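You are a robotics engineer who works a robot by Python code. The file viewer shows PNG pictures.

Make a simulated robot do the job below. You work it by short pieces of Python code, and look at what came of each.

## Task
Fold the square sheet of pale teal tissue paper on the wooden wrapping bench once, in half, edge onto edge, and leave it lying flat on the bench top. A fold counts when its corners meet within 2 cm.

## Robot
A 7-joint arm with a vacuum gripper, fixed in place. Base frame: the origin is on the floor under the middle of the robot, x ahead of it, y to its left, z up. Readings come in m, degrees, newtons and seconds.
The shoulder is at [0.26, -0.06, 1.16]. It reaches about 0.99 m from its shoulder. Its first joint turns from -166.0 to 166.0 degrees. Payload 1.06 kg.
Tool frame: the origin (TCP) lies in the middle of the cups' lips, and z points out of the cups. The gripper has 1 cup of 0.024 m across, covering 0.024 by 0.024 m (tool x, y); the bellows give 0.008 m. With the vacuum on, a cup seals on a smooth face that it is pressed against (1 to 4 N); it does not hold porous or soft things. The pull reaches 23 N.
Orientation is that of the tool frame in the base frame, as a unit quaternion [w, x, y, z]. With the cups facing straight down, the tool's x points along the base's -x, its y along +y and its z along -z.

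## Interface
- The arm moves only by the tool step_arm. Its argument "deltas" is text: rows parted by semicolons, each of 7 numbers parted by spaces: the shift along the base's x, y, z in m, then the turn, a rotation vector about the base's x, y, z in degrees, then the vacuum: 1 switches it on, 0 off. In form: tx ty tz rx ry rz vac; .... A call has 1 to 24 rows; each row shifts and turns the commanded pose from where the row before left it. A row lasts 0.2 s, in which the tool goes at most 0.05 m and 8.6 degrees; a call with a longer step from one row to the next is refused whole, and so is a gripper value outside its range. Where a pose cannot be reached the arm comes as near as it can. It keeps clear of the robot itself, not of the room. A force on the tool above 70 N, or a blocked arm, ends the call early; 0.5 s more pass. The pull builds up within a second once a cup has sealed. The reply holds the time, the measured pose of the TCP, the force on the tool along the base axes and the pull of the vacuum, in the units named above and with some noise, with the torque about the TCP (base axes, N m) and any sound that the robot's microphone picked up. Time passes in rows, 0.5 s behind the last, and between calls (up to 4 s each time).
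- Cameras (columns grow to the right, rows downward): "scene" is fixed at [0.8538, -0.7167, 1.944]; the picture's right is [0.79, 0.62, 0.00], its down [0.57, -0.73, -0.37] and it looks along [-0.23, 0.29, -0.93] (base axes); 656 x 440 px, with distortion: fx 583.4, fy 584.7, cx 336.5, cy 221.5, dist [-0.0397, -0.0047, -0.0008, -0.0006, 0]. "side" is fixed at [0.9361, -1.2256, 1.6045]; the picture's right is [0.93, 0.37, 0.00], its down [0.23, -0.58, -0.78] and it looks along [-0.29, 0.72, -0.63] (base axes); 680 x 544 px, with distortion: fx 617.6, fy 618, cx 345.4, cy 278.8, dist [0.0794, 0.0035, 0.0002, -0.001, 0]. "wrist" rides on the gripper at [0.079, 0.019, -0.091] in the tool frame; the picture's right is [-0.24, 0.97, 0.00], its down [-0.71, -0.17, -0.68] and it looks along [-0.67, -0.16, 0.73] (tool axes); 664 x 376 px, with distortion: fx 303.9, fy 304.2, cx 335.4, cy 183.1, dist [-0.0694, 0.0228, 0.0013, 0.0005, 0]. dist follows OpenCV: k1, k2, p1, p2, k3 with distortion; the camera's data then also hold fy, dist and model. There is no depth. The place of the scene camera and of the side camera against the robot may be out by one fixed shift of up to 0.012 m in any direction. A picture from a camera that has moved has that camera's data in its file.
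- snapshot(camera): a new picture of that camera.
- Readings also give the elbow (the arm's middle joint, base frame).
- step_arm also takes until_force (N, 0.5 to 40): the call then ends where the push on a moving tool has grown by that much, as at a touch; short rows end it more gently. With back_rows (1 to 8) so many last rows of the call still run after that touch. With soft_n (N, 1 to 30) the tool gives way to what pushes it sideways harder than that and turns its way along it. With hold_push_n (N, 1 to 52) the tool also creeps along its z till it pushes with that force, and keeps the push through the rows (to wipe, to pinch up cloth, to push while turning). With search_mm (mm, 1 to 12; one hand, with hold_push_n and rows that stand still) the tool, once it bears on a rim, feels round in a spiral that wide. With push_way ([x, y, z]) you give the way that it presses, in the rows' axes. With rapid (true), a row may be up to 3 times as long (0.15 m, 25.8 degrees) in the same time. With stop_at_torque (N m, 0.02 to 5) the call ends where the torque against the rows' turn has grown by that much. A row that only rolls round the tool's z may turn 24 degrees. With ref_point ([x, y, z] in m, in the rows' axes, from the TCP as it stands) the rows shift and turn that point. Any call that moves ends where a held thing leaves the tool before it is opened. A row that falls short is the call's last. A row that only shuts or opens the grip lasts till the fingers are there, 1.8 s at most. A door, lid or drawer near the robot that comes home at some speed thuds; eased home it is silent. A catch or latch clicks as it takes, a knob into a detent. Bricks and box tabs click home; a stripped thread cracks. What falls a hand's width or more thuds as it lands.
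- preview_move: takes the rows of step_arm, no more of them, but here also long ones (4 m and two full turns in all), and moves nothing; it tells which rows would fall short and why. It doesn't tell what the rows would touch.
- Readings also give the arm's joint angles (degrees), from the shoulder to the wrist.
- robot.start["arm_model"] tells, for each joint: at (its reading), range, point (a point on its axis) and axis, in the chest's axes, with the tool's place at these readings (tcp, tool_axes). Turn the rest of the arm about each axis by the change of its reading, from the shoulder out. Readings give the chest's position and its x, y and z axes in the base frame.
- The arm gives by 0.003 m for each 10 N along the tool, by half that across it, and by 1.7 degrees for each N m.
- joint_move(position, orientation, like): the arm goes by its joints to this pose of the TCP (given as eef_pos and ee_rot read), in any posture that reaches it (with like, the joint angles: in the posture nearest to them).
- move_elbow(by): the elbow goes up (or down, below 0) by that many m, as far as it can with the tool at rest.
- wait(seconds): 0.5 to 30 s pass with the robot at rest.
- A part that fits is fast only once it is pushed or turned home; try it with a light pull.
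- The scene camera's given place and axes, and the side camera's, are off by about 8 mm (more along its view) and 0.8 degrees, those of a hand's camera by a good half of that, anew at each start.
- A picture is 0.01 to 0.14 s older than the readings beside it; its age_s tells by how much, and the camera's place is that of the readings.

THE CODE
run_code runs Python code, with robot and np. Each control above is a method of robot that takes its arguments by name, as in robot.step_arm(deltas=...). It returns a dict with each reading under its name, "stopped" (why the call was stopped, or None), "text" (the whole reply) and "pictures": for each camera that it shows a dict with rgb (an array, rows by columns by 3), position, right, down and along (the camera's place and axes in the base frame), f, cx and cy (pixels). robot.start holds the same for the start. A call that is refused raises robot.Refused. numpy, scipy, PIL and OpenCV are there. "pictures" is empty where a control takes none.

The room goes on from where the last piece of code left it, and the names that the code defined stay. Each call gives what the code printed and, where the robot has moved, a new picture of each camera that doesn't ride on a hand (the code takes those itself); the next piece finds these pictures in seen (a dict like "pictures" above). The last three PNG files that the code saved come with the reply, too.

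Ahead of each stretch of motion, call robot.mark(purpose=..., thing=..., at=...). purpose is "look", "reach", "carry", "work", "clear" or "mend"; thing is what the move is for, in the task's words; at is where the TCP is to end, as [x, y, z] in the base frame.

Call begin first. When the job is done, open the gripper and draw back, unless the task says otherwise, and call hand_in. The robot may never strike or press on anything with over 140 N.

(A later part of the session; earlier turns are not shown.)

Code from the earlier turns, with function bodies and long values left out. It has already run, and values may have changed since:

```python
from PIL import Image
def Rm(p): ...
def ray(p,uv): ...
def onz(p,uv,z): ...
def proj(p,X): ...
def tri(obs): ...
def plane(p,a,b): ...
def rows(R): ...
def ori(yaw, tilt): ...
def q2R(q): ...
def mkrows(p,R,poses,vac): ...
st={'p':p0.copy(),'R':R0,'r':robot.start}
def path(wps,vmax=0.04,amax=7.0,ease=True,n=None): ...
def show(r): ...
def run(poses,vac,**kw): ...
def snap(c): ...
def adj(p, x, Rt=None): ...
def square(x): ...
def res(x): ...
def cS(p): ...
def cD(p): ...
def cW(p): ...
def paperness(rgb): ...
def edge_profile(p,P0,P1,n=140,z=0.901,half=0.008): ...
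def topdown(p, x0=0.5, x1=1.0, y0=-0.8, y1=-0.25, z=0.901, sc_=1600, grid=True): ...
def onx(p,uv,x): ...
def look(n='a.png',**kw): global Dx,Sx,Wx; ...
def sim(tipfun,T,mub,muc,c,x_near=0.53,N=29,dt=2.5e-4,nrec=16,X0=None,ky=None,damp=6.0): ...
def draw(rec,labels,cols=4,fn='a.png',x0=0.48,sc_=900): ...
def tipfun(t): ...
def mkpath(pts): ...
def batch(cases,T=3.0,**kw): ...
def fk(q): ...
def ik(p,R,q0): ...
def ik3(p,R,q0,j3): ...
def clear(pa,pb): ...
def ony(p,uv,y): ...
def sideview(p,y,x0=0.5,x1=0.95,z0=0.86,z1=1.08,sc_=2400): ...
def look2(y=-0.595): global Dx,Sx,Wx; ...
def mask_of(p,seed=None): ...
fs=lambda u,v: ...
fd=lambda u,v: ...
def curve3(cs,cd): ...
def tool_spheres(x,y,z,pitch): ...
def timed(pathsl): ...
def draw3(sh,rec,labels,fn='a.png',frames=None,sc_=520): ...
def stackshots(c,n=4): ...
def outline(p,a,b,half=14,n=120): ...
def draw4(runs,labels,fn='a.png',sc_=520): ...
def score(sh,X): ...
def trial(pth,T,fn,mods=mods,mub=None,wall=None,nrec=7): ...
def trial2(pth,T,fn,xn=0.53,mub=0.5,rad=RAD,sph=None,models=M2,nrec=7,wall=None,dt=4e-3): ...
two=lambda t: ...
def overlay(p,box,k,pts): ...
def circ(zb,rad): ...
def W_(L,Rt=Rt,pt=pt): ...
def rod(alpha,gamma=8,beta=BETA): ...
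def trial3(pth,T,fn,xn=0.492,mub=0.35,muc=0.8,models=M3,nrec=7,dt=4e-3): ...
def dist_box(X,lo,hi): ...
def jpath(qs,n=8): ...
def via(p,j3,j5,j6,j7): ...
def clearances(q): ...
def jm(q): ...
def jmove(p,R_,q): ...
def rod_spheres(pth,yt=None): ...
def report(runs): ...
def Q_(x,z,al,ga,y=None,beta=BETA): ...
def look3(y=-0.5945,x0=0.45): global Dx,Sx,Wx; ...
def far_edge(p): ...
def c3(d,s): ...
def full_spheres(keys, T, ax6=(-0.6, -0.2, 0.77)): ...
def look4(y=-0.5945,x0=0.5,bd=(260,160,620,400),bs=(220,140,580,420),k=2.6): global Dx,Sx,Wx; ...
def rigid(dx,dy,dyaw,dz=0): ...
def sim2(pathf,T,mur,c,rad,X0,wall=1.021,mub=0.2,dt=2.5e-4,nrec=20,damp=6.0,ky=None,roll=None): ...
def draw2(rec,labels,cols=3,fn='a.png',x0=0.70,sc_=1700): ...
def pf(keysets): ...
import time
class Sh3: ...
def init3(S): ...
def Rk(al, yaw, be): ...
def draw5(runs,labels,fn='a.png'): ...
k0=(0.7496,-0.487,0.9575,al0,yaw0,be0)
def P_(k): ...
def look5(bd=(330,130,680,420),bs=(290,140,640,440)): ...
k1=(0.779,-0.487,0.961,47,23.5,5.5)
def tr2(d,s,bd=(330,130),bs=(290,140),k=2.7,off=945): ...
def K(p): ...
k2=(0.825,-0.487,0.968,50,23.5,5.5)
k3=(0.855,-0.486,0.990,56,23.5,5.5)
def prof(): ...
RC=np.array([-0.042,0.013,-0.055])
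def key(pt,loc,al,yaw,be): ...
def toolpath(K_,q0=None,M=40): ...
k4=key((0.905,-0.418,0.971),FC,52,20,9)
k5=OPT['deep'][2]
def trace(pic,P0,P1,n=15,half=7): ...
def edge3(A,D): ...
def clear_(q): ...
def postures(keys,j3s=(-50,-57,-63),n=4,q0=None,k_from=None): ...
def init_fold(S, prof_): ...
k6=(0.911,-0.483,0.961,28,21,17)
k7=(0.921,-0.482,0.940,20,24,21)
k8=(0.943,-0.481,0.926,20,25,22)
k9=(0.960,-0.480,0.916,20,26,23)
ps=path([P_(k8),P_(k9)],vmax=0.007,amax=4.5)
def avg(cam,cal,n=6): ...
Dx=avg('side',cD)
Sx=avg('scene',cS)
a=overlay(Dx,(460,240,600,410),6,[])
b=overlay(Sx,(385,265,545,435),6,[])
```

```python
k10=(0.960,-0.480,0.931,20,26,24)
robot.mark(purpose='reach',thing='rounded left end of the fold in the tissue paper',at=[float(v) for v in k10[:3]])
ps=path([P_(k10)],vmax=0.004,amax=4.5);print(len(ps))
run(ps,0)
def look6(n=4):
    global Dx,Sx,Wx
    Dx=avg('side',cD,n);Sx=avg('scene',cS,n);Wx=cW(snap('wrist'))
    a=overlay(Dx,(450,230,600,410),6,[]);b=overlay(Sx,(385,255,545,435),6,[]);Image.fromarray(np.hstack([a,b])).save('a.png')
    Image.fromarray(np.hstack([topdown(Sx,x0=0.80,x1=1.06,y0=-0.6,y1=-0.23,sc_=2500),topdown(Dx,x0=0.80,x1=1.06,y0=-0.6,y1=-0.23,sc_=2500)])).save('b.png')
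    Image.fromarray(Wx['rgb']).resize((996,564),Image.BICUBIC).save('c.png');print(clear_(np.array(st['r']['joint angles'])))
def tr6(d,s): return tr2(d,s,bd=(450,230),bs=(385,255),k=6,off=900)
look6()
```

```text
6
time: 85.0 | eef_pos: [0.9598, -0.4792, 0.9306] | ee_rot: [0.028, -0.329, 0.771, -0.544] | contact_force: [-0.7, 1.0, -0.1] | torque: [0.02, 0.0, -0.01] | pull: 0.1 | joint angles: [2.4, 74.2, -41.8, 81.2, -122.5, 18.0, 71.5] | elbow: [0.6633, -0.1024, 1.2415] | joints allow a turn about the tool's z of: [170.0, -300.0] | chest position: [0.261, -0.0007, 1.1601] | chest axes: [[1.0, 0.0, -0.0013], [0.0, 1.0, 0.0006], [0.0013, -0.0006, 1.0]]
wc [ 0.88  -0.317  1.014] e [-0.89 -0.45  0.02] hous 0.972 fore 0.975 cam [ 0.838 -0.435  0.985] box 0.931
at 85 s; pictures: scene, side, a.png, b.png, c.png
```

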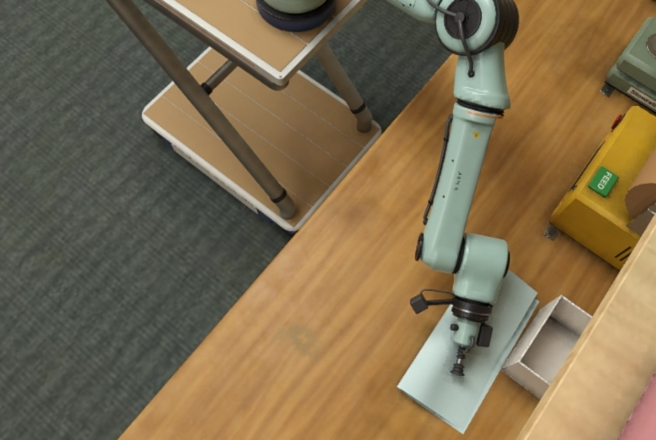

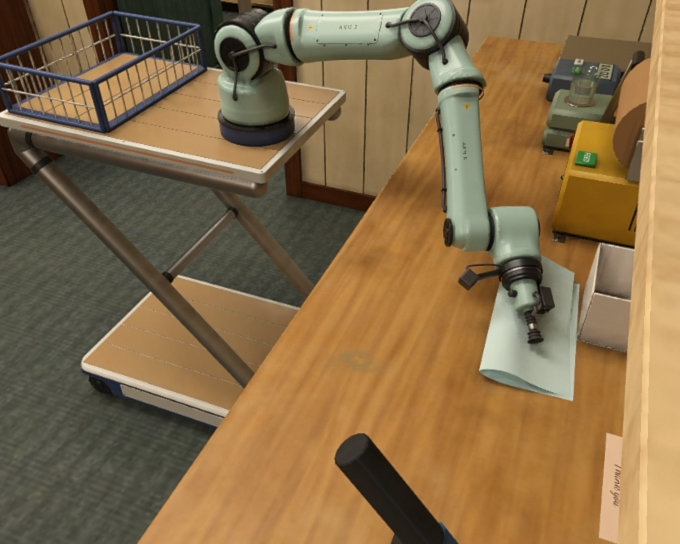

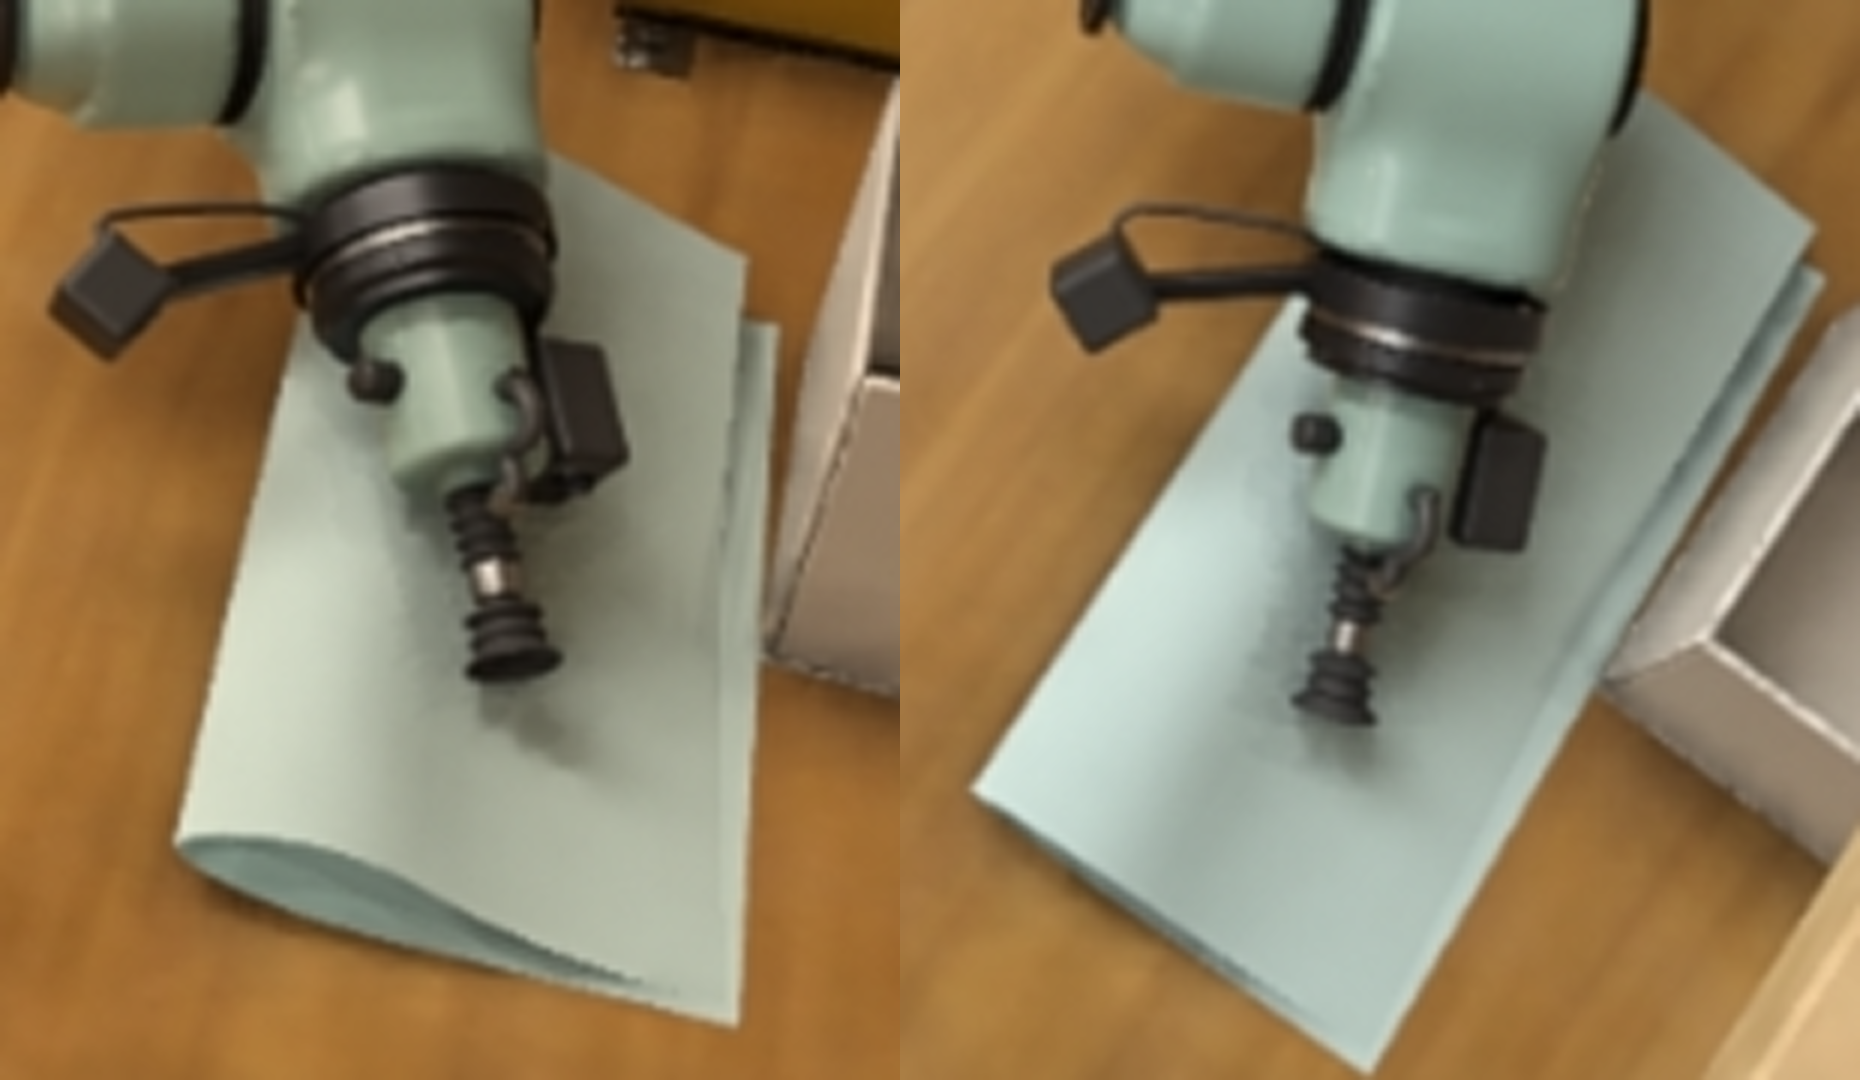

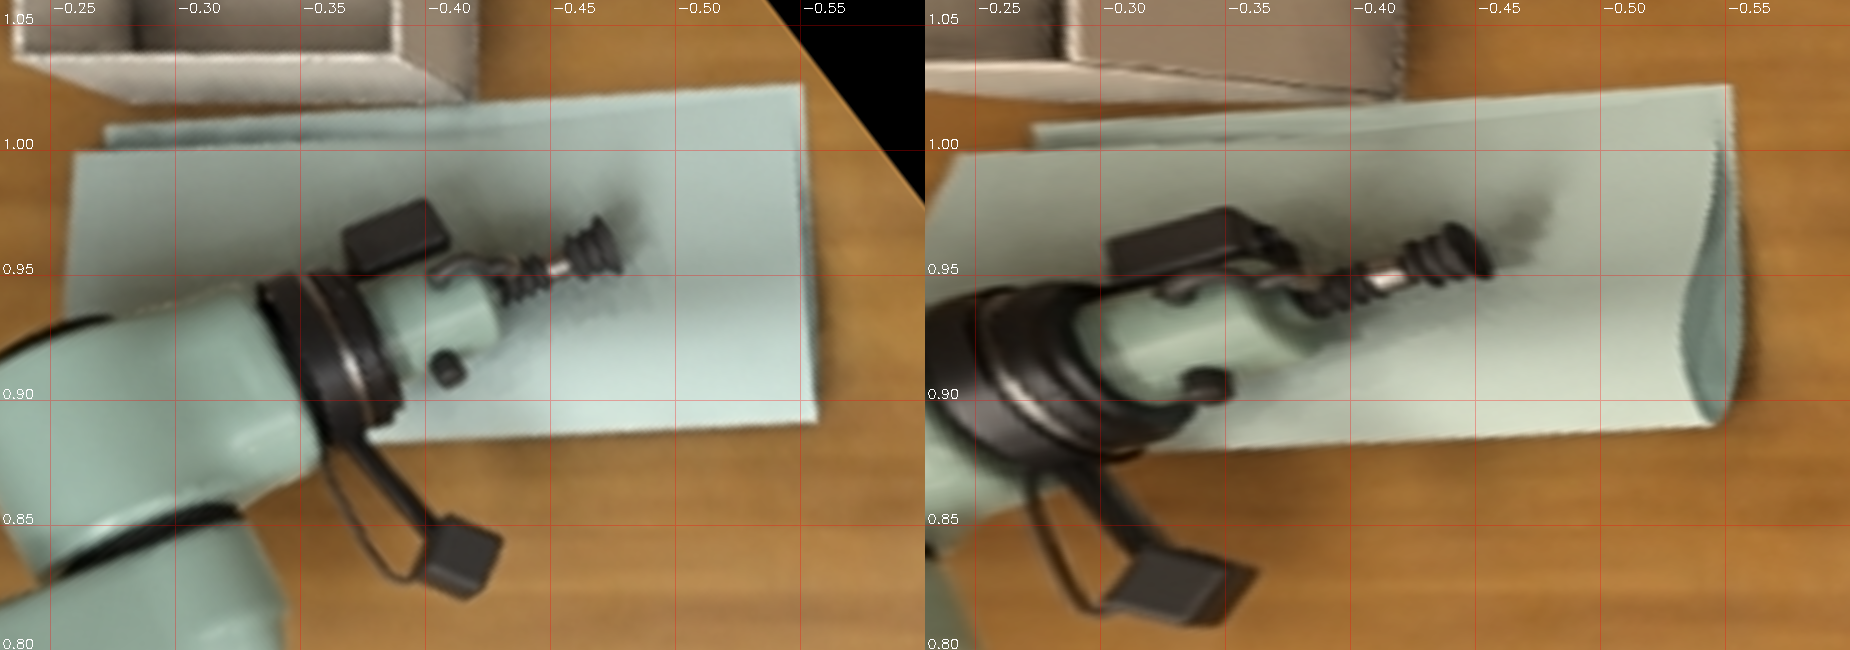

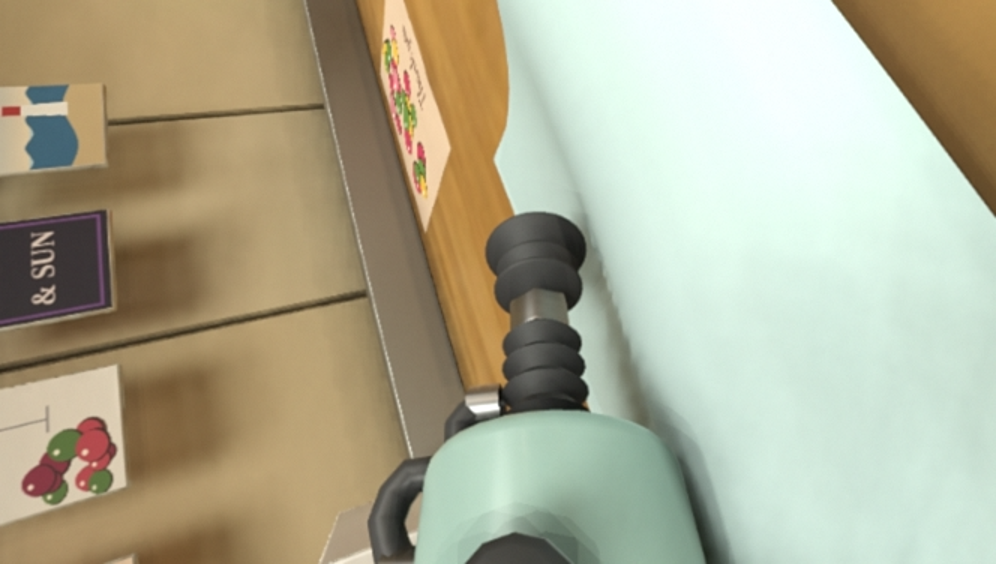

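```python
print('A',tr6((746,260),(1816,229)),'apexR',tr6((175,846),(971,791)))
prof()
k11=key((0.952,-0.410,0.918),RC,48,27,21);k12=key((0.940,-0.405,0.9045),RC,68,28,19);k13=key((0.930,-0.36,0.9045),RC,70,31,19);k14=key((0.922,-0.305,0.9045),RC,70,34,19)
print('RC now',np.array(k10[:3])+Rk(*k10[3:]).apply(RC))
for k in (k11,k12,k13,k14): print(np.round(k,3))
postures([k11,k12,k13,k14],j3s=(-32,-42,-52),k_from=k10)
ps=path([P_(k) for k in (k11,k12,k13,k14)],vmax=0.012,amax=6);print(len(ps))
print(robot.preview_move(deltas=rows(mkrows(st['p'],st['R'],ps,0)))['text'])
```

```text
A (array([ 0.99707098, -0.26763812,  0.91784762]), [array([-0., -0.]), array([0., 0.])]) apexR (array([ 0.89109915, -0.55900313,  0.91493146]), [array([0., 0.]), array([-0., -0.])])
RC now [ 0.96471115 -0.40977075  0.9290877 ]
[ 0.965 -0.477  0.936 48.    27.    21.   ]
[ 0.968 -0.465  0.928 68.    28.    19.   ]
[ 0.962 -0.418  0.928 70.    31.    19.   ]
[ 0.957 -0.361  0.928 70.    34.    19.   ]
j3 -32
   [   7.   72.  -32.   81. -123.   27.   36.] wc [ 0.882 -0.312  1.007] e [-0.9  -0.42 -0.09] hous 0.962 fore 0.957 cam [ 0.862 -0.439  1.021] box 0.918
   [   6.   73.  -32.   81. -124.   30.   19.] wc [ 0.88  -0.3    0.993] e [-0.89 -0.45 -0.06] hous 0.950 fore 0.947 cam [ 0.885 -0.423  1.031] box 0.905
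   [   2.   70.  -32.   88. -129.   33.   22.] wc [ 0.866 -0.257  0.993] e [-0.85 -0.52  0.03] hous 0.951 fore 0.954 cam [ 0.88  -0.379  1.033] box 0.905
   [  -3.   68.  -32.   94. -132.   35.   25.] wc [ 0.853 -0.206  0.993] e [-0.81 -0.58  0.09] hous 0.949 fore 0.956 cam [ 0.873 -0.327  1.033] box 0.905
j3 -42
   [   2.   75.  -42.   81. -124.   21.   45.] wc [ 0.882 -0.312  1.007] e [-0.88 -0.47  0.05] hous 0.964 fore 0.968 cam [ 0.862 -0.439  1.021] box 0.918
   [   1.   76.  -42.   81. -125.   24.   27.] wc [ 0.88  -0.3    0.993] e [-0.87 -0.49  0.08] hous 0.949 fore 0.956 cam [ 0.885 -0.423  1.031] box 0.905
   [  -4.   74.  -42.   88. -131.   26.   31.] wc [ 0.866 -0.257  0.993] e [-0.81 -0.56  0.18] hous 0.945 fore 0.960 cam [ 0.88  -0.379  1.033] box 0.905
   [  -9.   72.  -42.   94. -133.   29.   35.] wc [ 0.853 -0.206  0.993] e [-0.76 -0.61  0.24] hous 0.942 fore 0.963 cam [ 0.873 -0.327  1.033] box 0.905
j3 -52
   [  -2.   79.  -52.   80. -129.   14.   57.] wc [ 0.882 -0.312  1.007] e [-0.82 -0.52  0.25] hous 0.956 fore 0.977 cam [ 0.862 -0.439  1.021] box 0.918
   [  -4.   80.  -52.   81. -128.   16.   38.] wc [ 0.88  -0.3    0.992] e [-0.8  -0.53  0.27] hous 0.941 fore 0.964 cam [ 0.885 -0.423  1.031] box 0.905
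   [  -9.   78.  -52.   87. -136.   19.   44.] wc [ 0.866 -0.257  0.993] e [-0.72 -0.58  0.38] hous 0.938 fore 0.970 cam [ 0.88  -0.379  1.033] box 0.905
   [ -15.   76.  -52.   93. -139.   21.   47.] wc [ 0.853 -0.206  0.993] e [-0.65 -0.62  0.44] hous 0.936 fore 0.973 cam [ 0.873 -0.327  1.033] box 0.905
19
every row is in reach
at 85 s; pictures: scene, side, b.png
```

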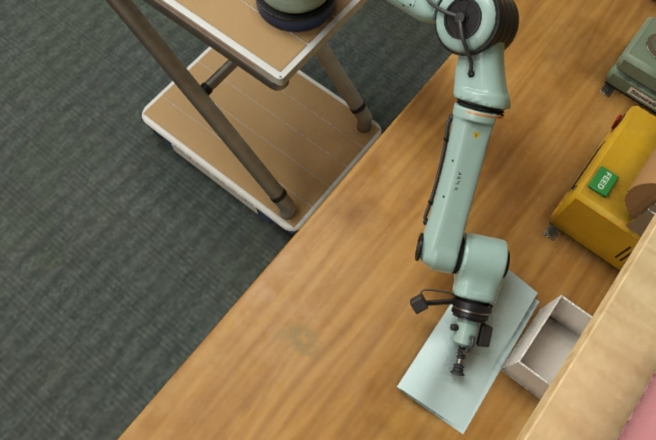

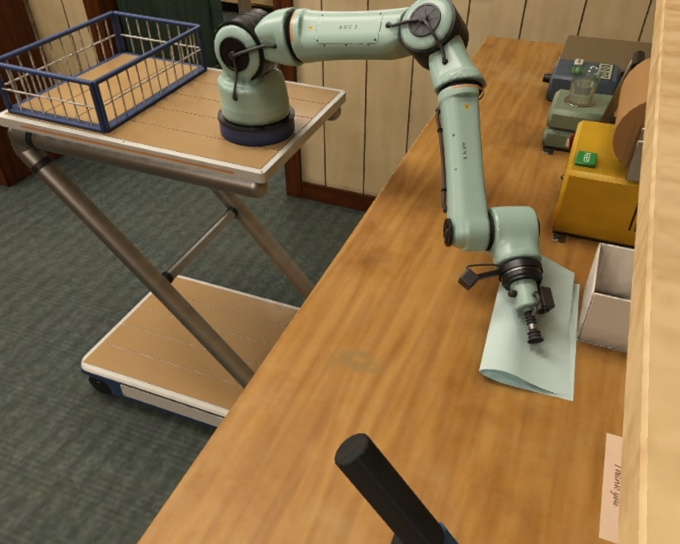

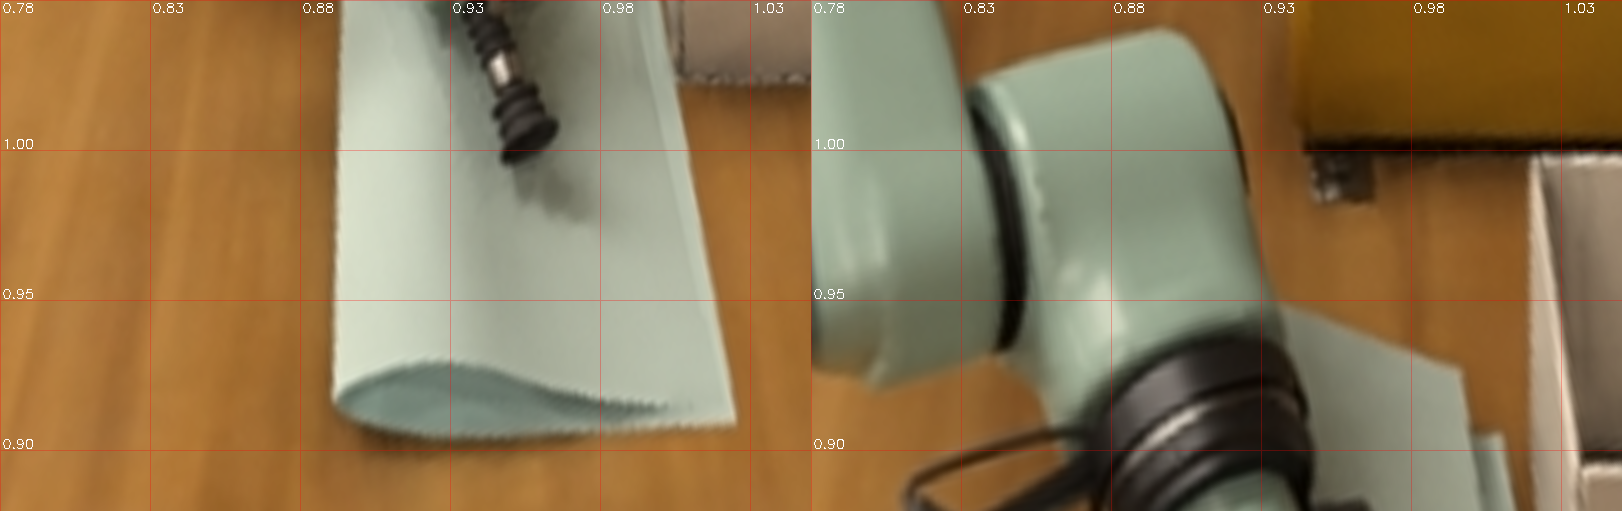

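```python
robot.mark(purpose='work',thing='fold of the tissue paper',at=[float(v) for v in k12[:3]])
ps=path([P_(k) for k in (k11,k12)],vmax=0.005,amax=6);print(len(ps))
run(ps,0,until_force=5);look6()
print('RC',np.array(st['r']['eef_pos'])+q2R(st['r']['ee_rot']).apply(RC))
```

```text
11
time: 87.7 | eef_pos: [0.9677, -0.4652, 0.9283] | ee_rot: [0.199, 0.608, -0.543, 0.544] | contact_force: [0.7, -0.2, 3.3] | torque: [0.21, 0.1, -0.01] | pull: 0.1 | joint angles: [-5.6, 81.6, -57.1, 80.4, -133.5, 12.6, 46.9] | elbow: [0.6739, -0.0498, 1.2009] | joints allow a turn about the tool's z of: [210.0, -250.0] | chest position: [0.261, -0.0006, 1.1601] | chest axes: [[1.0, 0.0, -0.0013], [0.0, 1.0, 0.0005], [0.0013, -0.0005, 1.0]]
wc [ 0.88  -0.299  0.996] e [-0.73 -0.55  0.4 ] hous 0.941 fore 0.975 cam [ 0.886 -0.422  1.036] box 0.908
RC [ 0.9394304  -0.40506712  0.90500049]
at 88 s; pictures: scene, side, a.png, b.png, c.png
```

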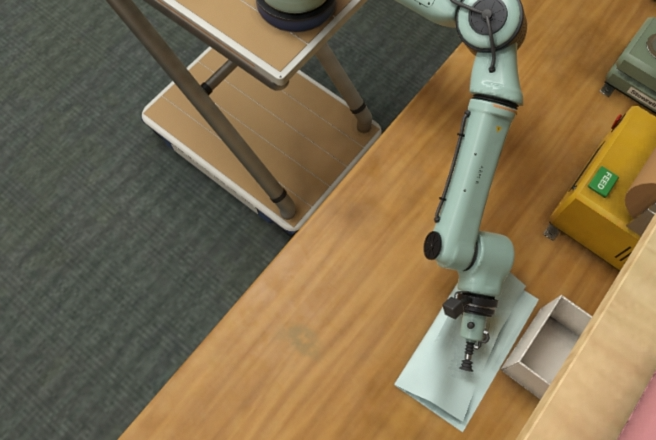

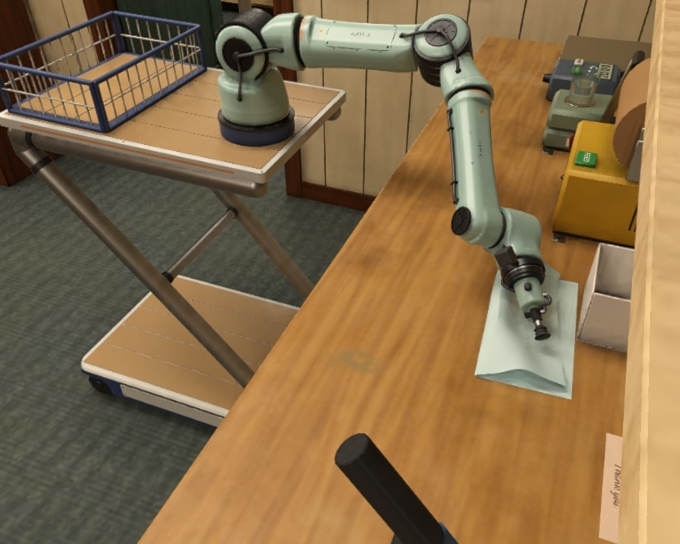

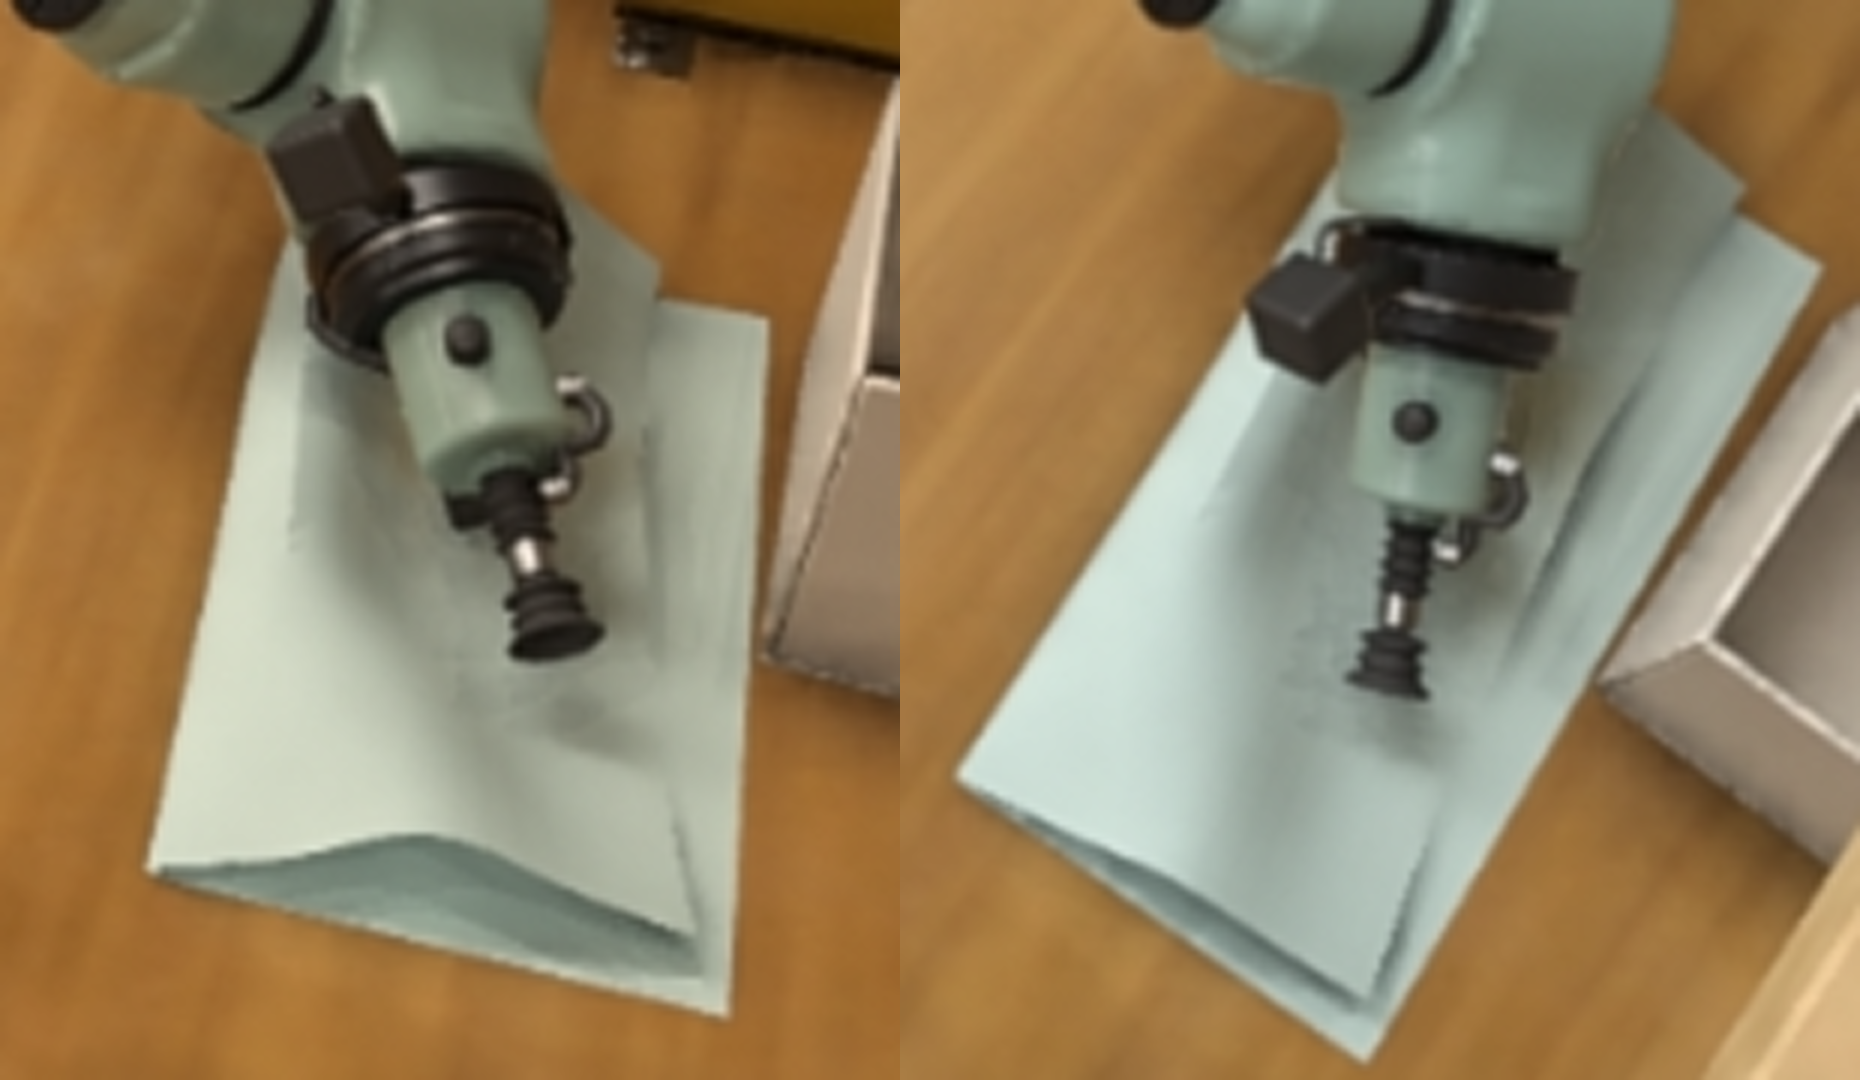

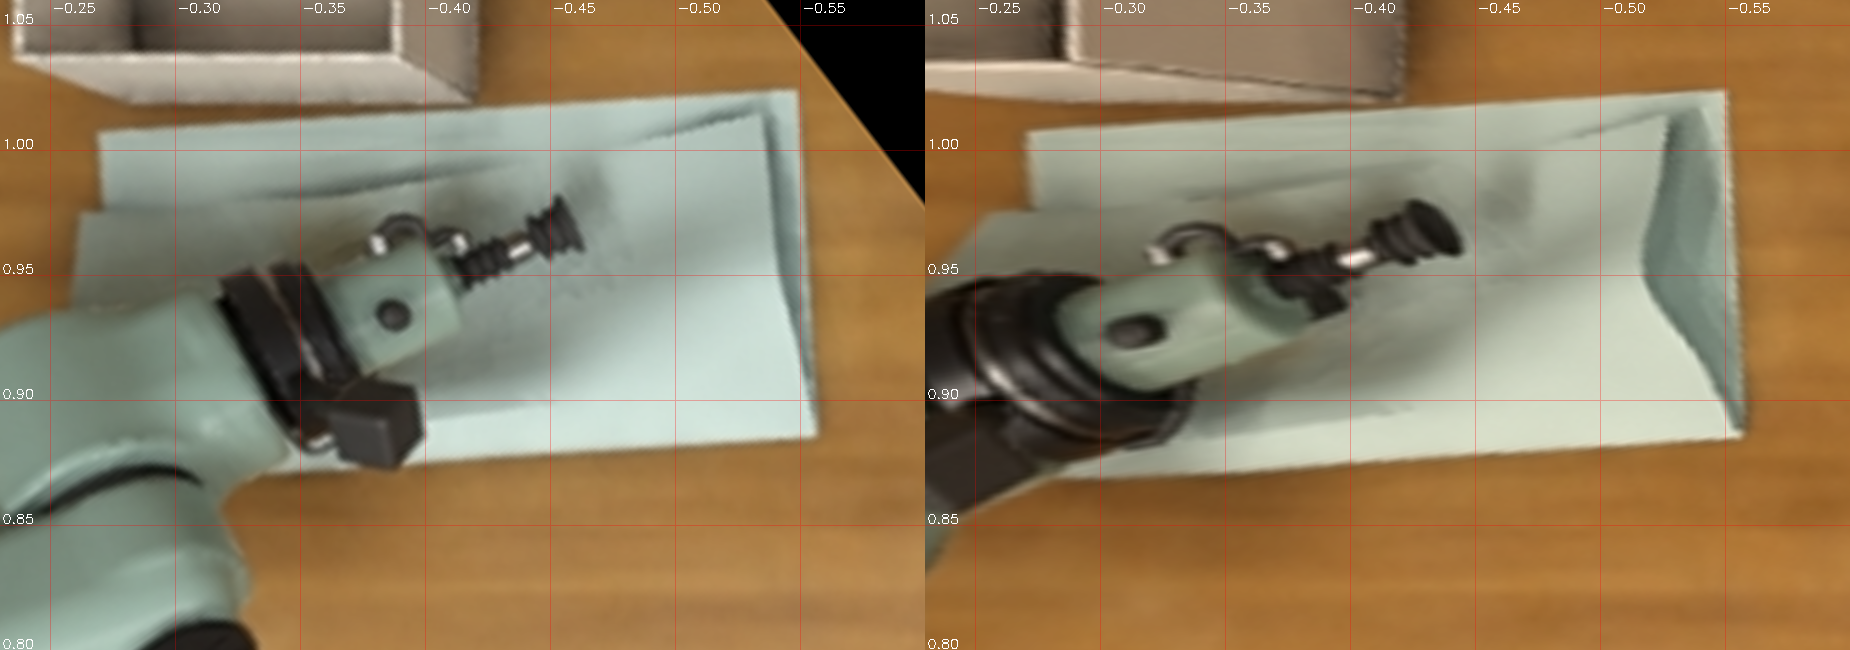

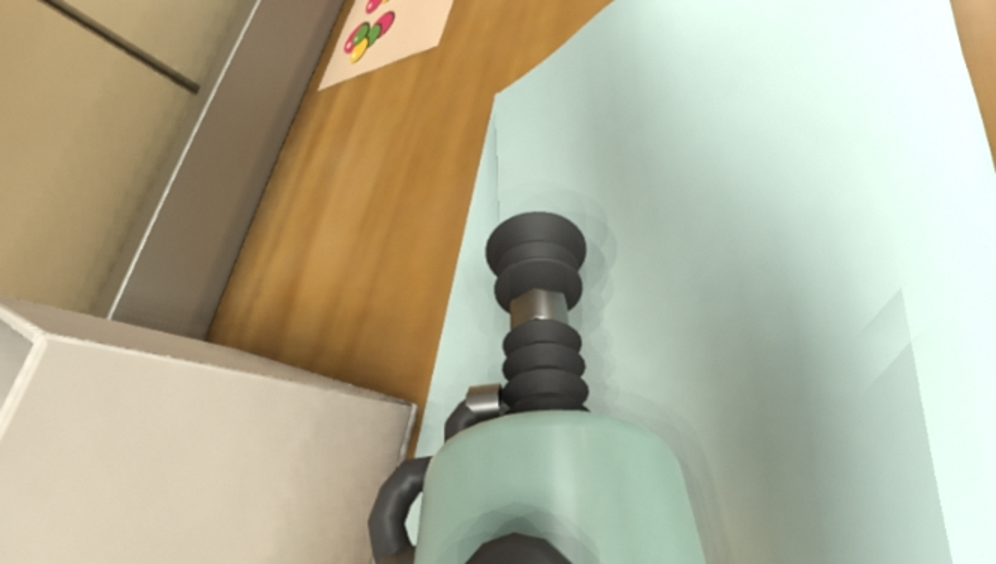

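```python
k15=key((0.944,-0.406,0.9085),RC,68,28,19);k16=key((0.966,-0.411,0.9080),RC,68,28,19)
robot.mark(purpose='mend',thing='top layer of the tissue paper',at=[float(v) for v in k16[:3]])
ps=path([P_(k) for k in (k15,k16)],vmax=0.005,amax=6);print(len(ps))
run(ps,0);look6()
print('RC',np.array(st['r']['eef_pos'])+q2R(st['r']['ee_rot']).apply(RC))
```

```text
8
time: 89.6 | eef_pos: [0.9939, -0.471, 0.9319] | ee_rot: [0.2, 0.607, -0.543, 0.545] | contact_force: [0.1, -0.2, 0.0] | torque: [-0.03, 0.0, 0.02] | pull: 0.0 | joint angles: [-5.3, 85.9, -62.1, 74.0, -126.2, 6.9, 44.2] | elbow: [0.6755, -0.0558, 1.1689] | joints allow a turn about the tool's z of: [220.0, -260.0] | chest position: [0.2611, -0.0007, 1.1601] | chest axes: [[1.0, 0.0, -0.0014], [0.0, 1.0, 0.0006], [0.0014, -0.0006, 1.0]]
wc [ 0.905 -0.306  0.998] e [-0.76 -0.54  0.36] hous 0.943 fore 0.974 cam [ 0.91  -0.429  1.037] box 0.910
RC [ 0.96576566 -0.41088021  0.90840383]
at 90 s; pictures: scene, side, a.png, b.png, c.png
```

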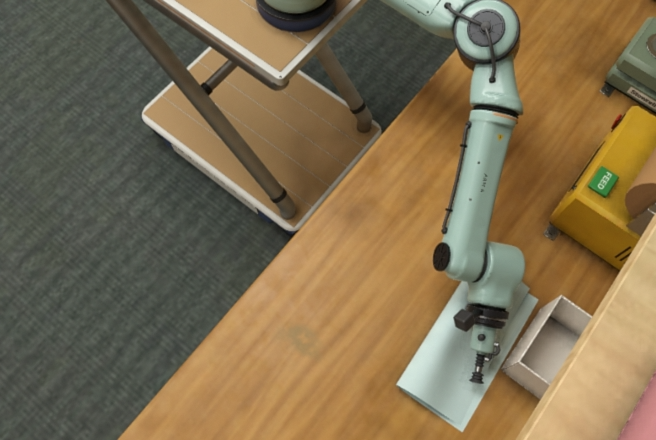

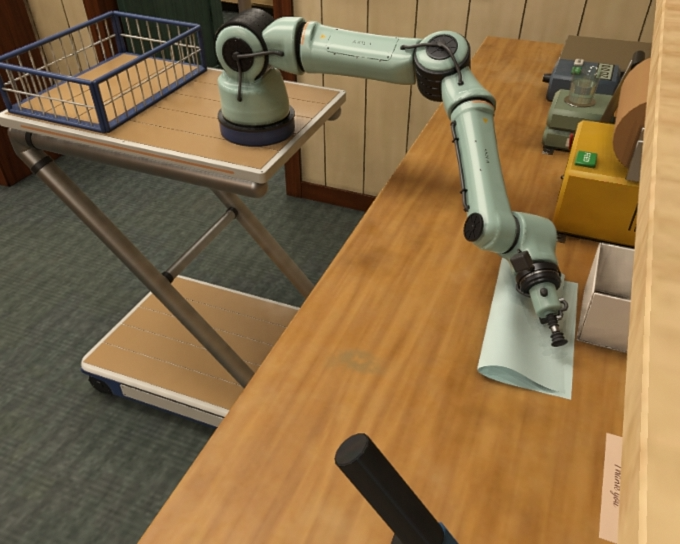

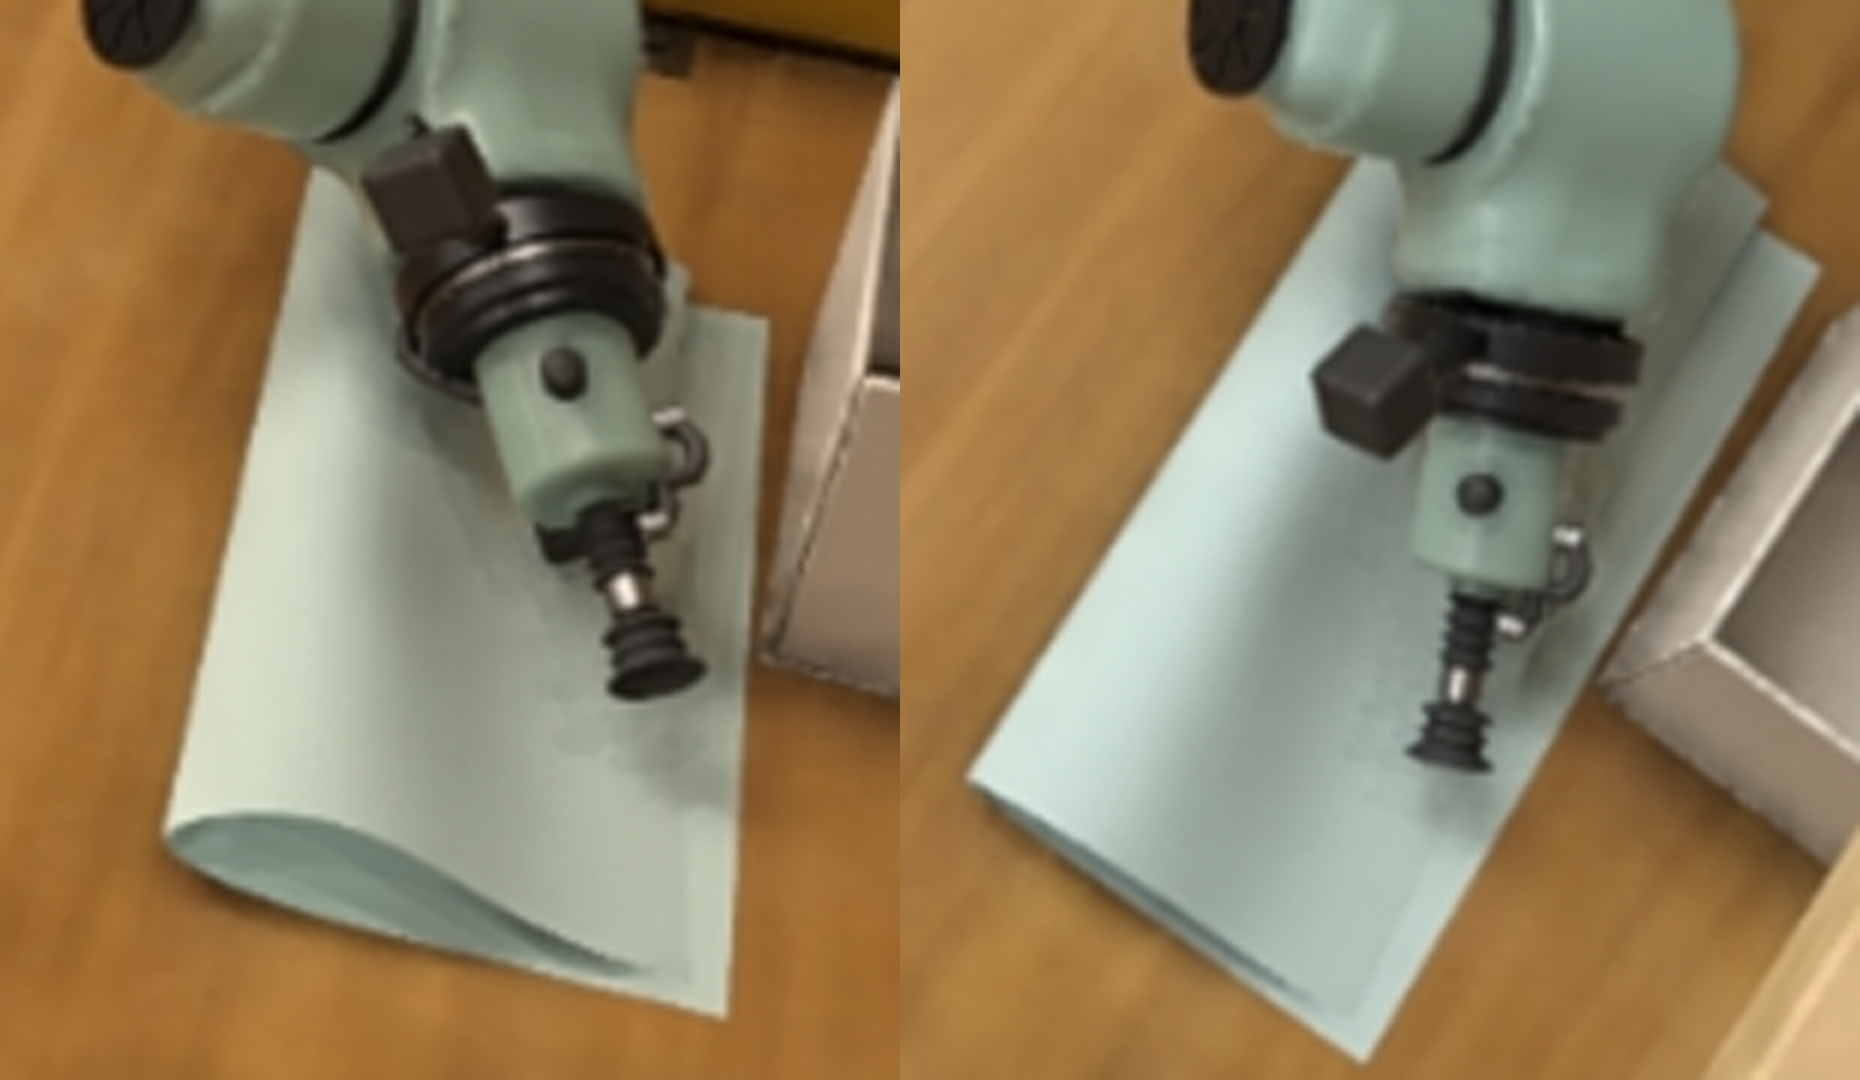

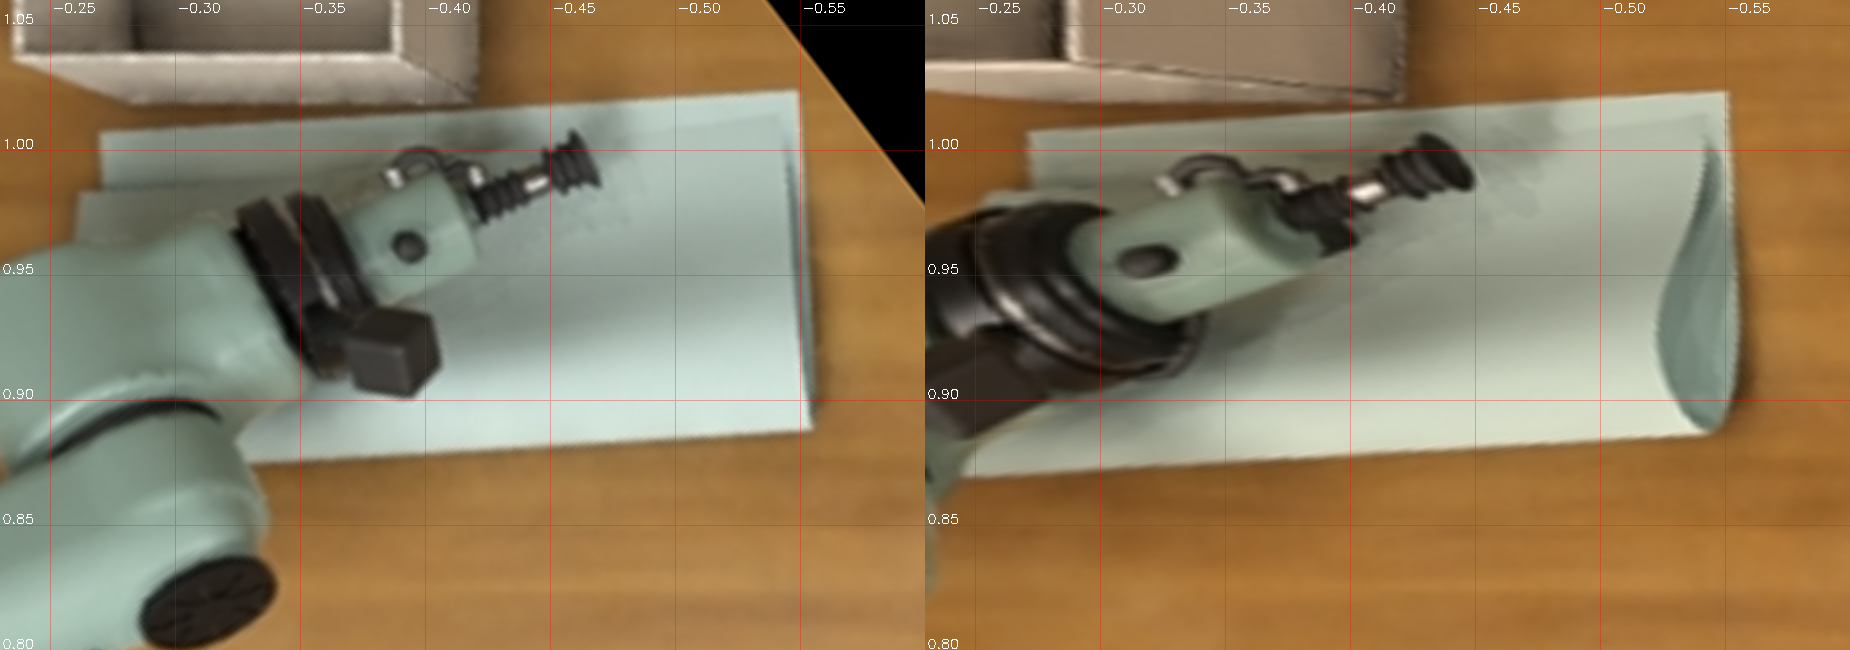

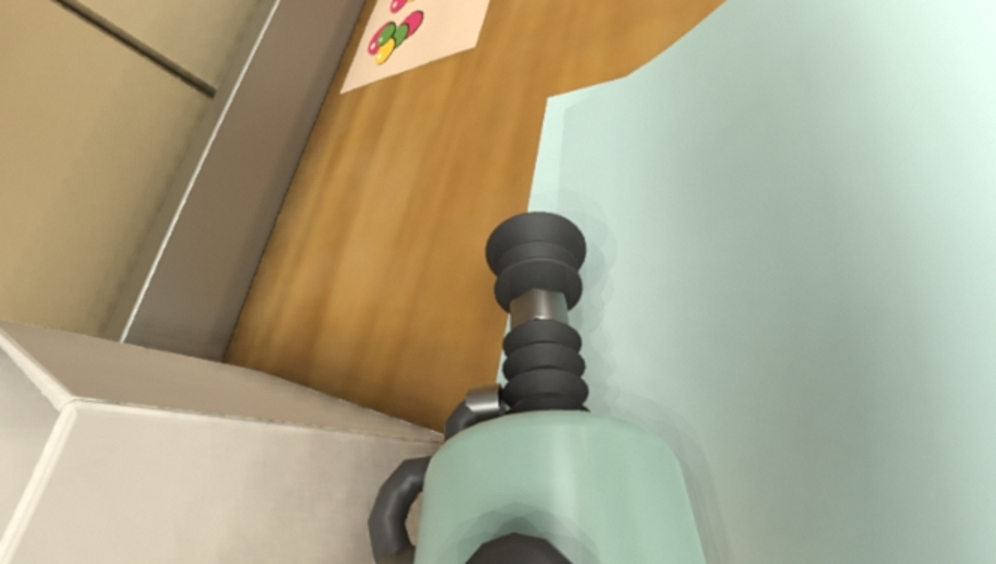

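```python
LOC=np.array([[0,0,-0.003],[0,0,-0.067],[0,0,-0.09],[-0.038,-0.009,-0.059],[-0.038,0.009,-0.059],[-0.038,-0.009,-0.086],[-0.038,0.009,-0.086],[0,0,-0.16]])
RAD=np.array([0.012,0.019,0.019,0.007,0.007,0.007,0.007,0.034,0.04,0.04])
HIST=[('k1',[k0,k1]),('k2',[k1,k2]),('k3',[k2,k3]),('k5',[k3,k4,k5]),('k7',[k5,k6,k7]),('k9',[k7,k8,k9]),('k10',[k9,k10]),('k12',[k10,k11,k12]),('k16',[k12,k15,k16])]
QH={'k1':[-5,72.3,-51.9,117.5,-145.6,50.3,76.2],'k2':[-4.7,71.7,-50.7,113.6,-142.8,47.9,77.2],'k3':[-6.3,73.6,-52.2,106.8,-137.9,41.6,70.0],'k5':[-7.9,73.5,-54.9,103.2,-135.4,36.4,61.3],'k7':[-9.1,78.9,-56.6,90.7,-107.3,20.0,48.8],'k9':[1.8,70.9,-40.7,89.4,-127.3,25.0,76.5],'k10':[2.4,76.0,-41.7,80.4,-122.5,19.7,73.0],'k12':[2.4,74.2,-41.8,81.2,-122.5,18.0,71.5],'k16':[-5.6,81.6,-57.1,80.4,-133.5,12.6,46.9]}
TP={n:toolpath(K_,q0=QH[n],M=12) for n,K_ in HIST}
REAL={'k1':(.752,.961,.783,.976),'k2':(.824,.992,.837,1.001),'k3':(.879,1.027,.883,1.0175),'k5':(.951,.988,.958,.9845),'k7':(.962,.9636,.986,.9256),'k9':(.996,.903,1.025,.902),'k10':(.997,.918,1.019,.902),'k12':(.974,.905,1.014,.91),'k16':(.983,.904,1.014,.902)}
def replay(S,c,mub,muc=1.5,T=1.2,mub0=None):
    X=init3(S);X[:,0]-=0.003;out=[]
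    for n,_ in HIST:
        m=mub if (mub0 is None or n not in('k1','k2','k3')) else mub0
        r=S.go(X,TP[n],T,c,0.2,[muc]+[m]*9,RAD,nrec=1,dt=0.005);X=r[-1][0];out.append(r[-1])
    return out
runs=[];labs=[];t0=time.time()
for N,dg in ((7,0),(7,1),(9,0),(9,1),(7,2)):
    S=Sh3(N,dg);o=replay(S,0.06,0.4);runs.append((S,o));labs.append(f'N{N} d{dg}')
    print(N,dg,[tuple((np.r_[x[0].reshape(N,N,3)[0,-1,[0,2]],x[0].reshape(N,N,3)[0,0,[0,2]]]*1000-np.array(REAL[n])*1000).round().astype(int).tolist()) for x,(n,_) in zip(o,HIST)],round(time.time()-t0))
draw5(runs,labs)
```

```text
7 0 [(3, 3, -24, -29), (4, 18, -44, -20), (28, -5, -56, -11), (19, -37, -58, 18), (-27, -31, -74, 32), (-72, -2, -94, -1), (-73, -17, -88, -1), (-50, -4, -83, -9), (-59, -3, -83, -1)] 13
7 1 [(0, -5, -22, -22), (-17, 2, -40, -11), (-16, -12, -46, 1), (-21, -31, -41, 24), (-43, -48, -63, 30), (-76, -2, -89, -1), (-77, -17, -83, -1), (-54, -4, -78, -9), (-63, -3, -78, -1)] 23
9 0 [(14, 14, -24, -32), (47, 23, -50, -29), (5, -1, -63, -18), (13, -24, -69, 17), (-2, -26, -75, 43), (-15, -2, -64, 36), (-17, -12, -60, 51), (-41, -4, -7, 46), (-22, -3, 16, 53)] 39
9 1 [(5, -3, -19, -20), (2, 1, -30, -11), (-17, -26, -39, -4), (-28, -25, -44, 18), (-19, -37, -49, 40), (-49, -1, -75, 18), (-51, -17, -67, -1), (-28, -4, -62, -9), (-37, -3, -62, -1)] 52
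7 2 [(-1, -5, -25, -26), (-19, 3, -47, -13), (-10, -10, -52, 0), (-7, -34, -51, 28), (-40, -51, -69, 36), (-73, -2, -93, -1), (-74, -17, -87, -1), (-51, -4, -82, -9), (-60, -3, -82, -1)] 67
at 90 s; pictures: a.png
```

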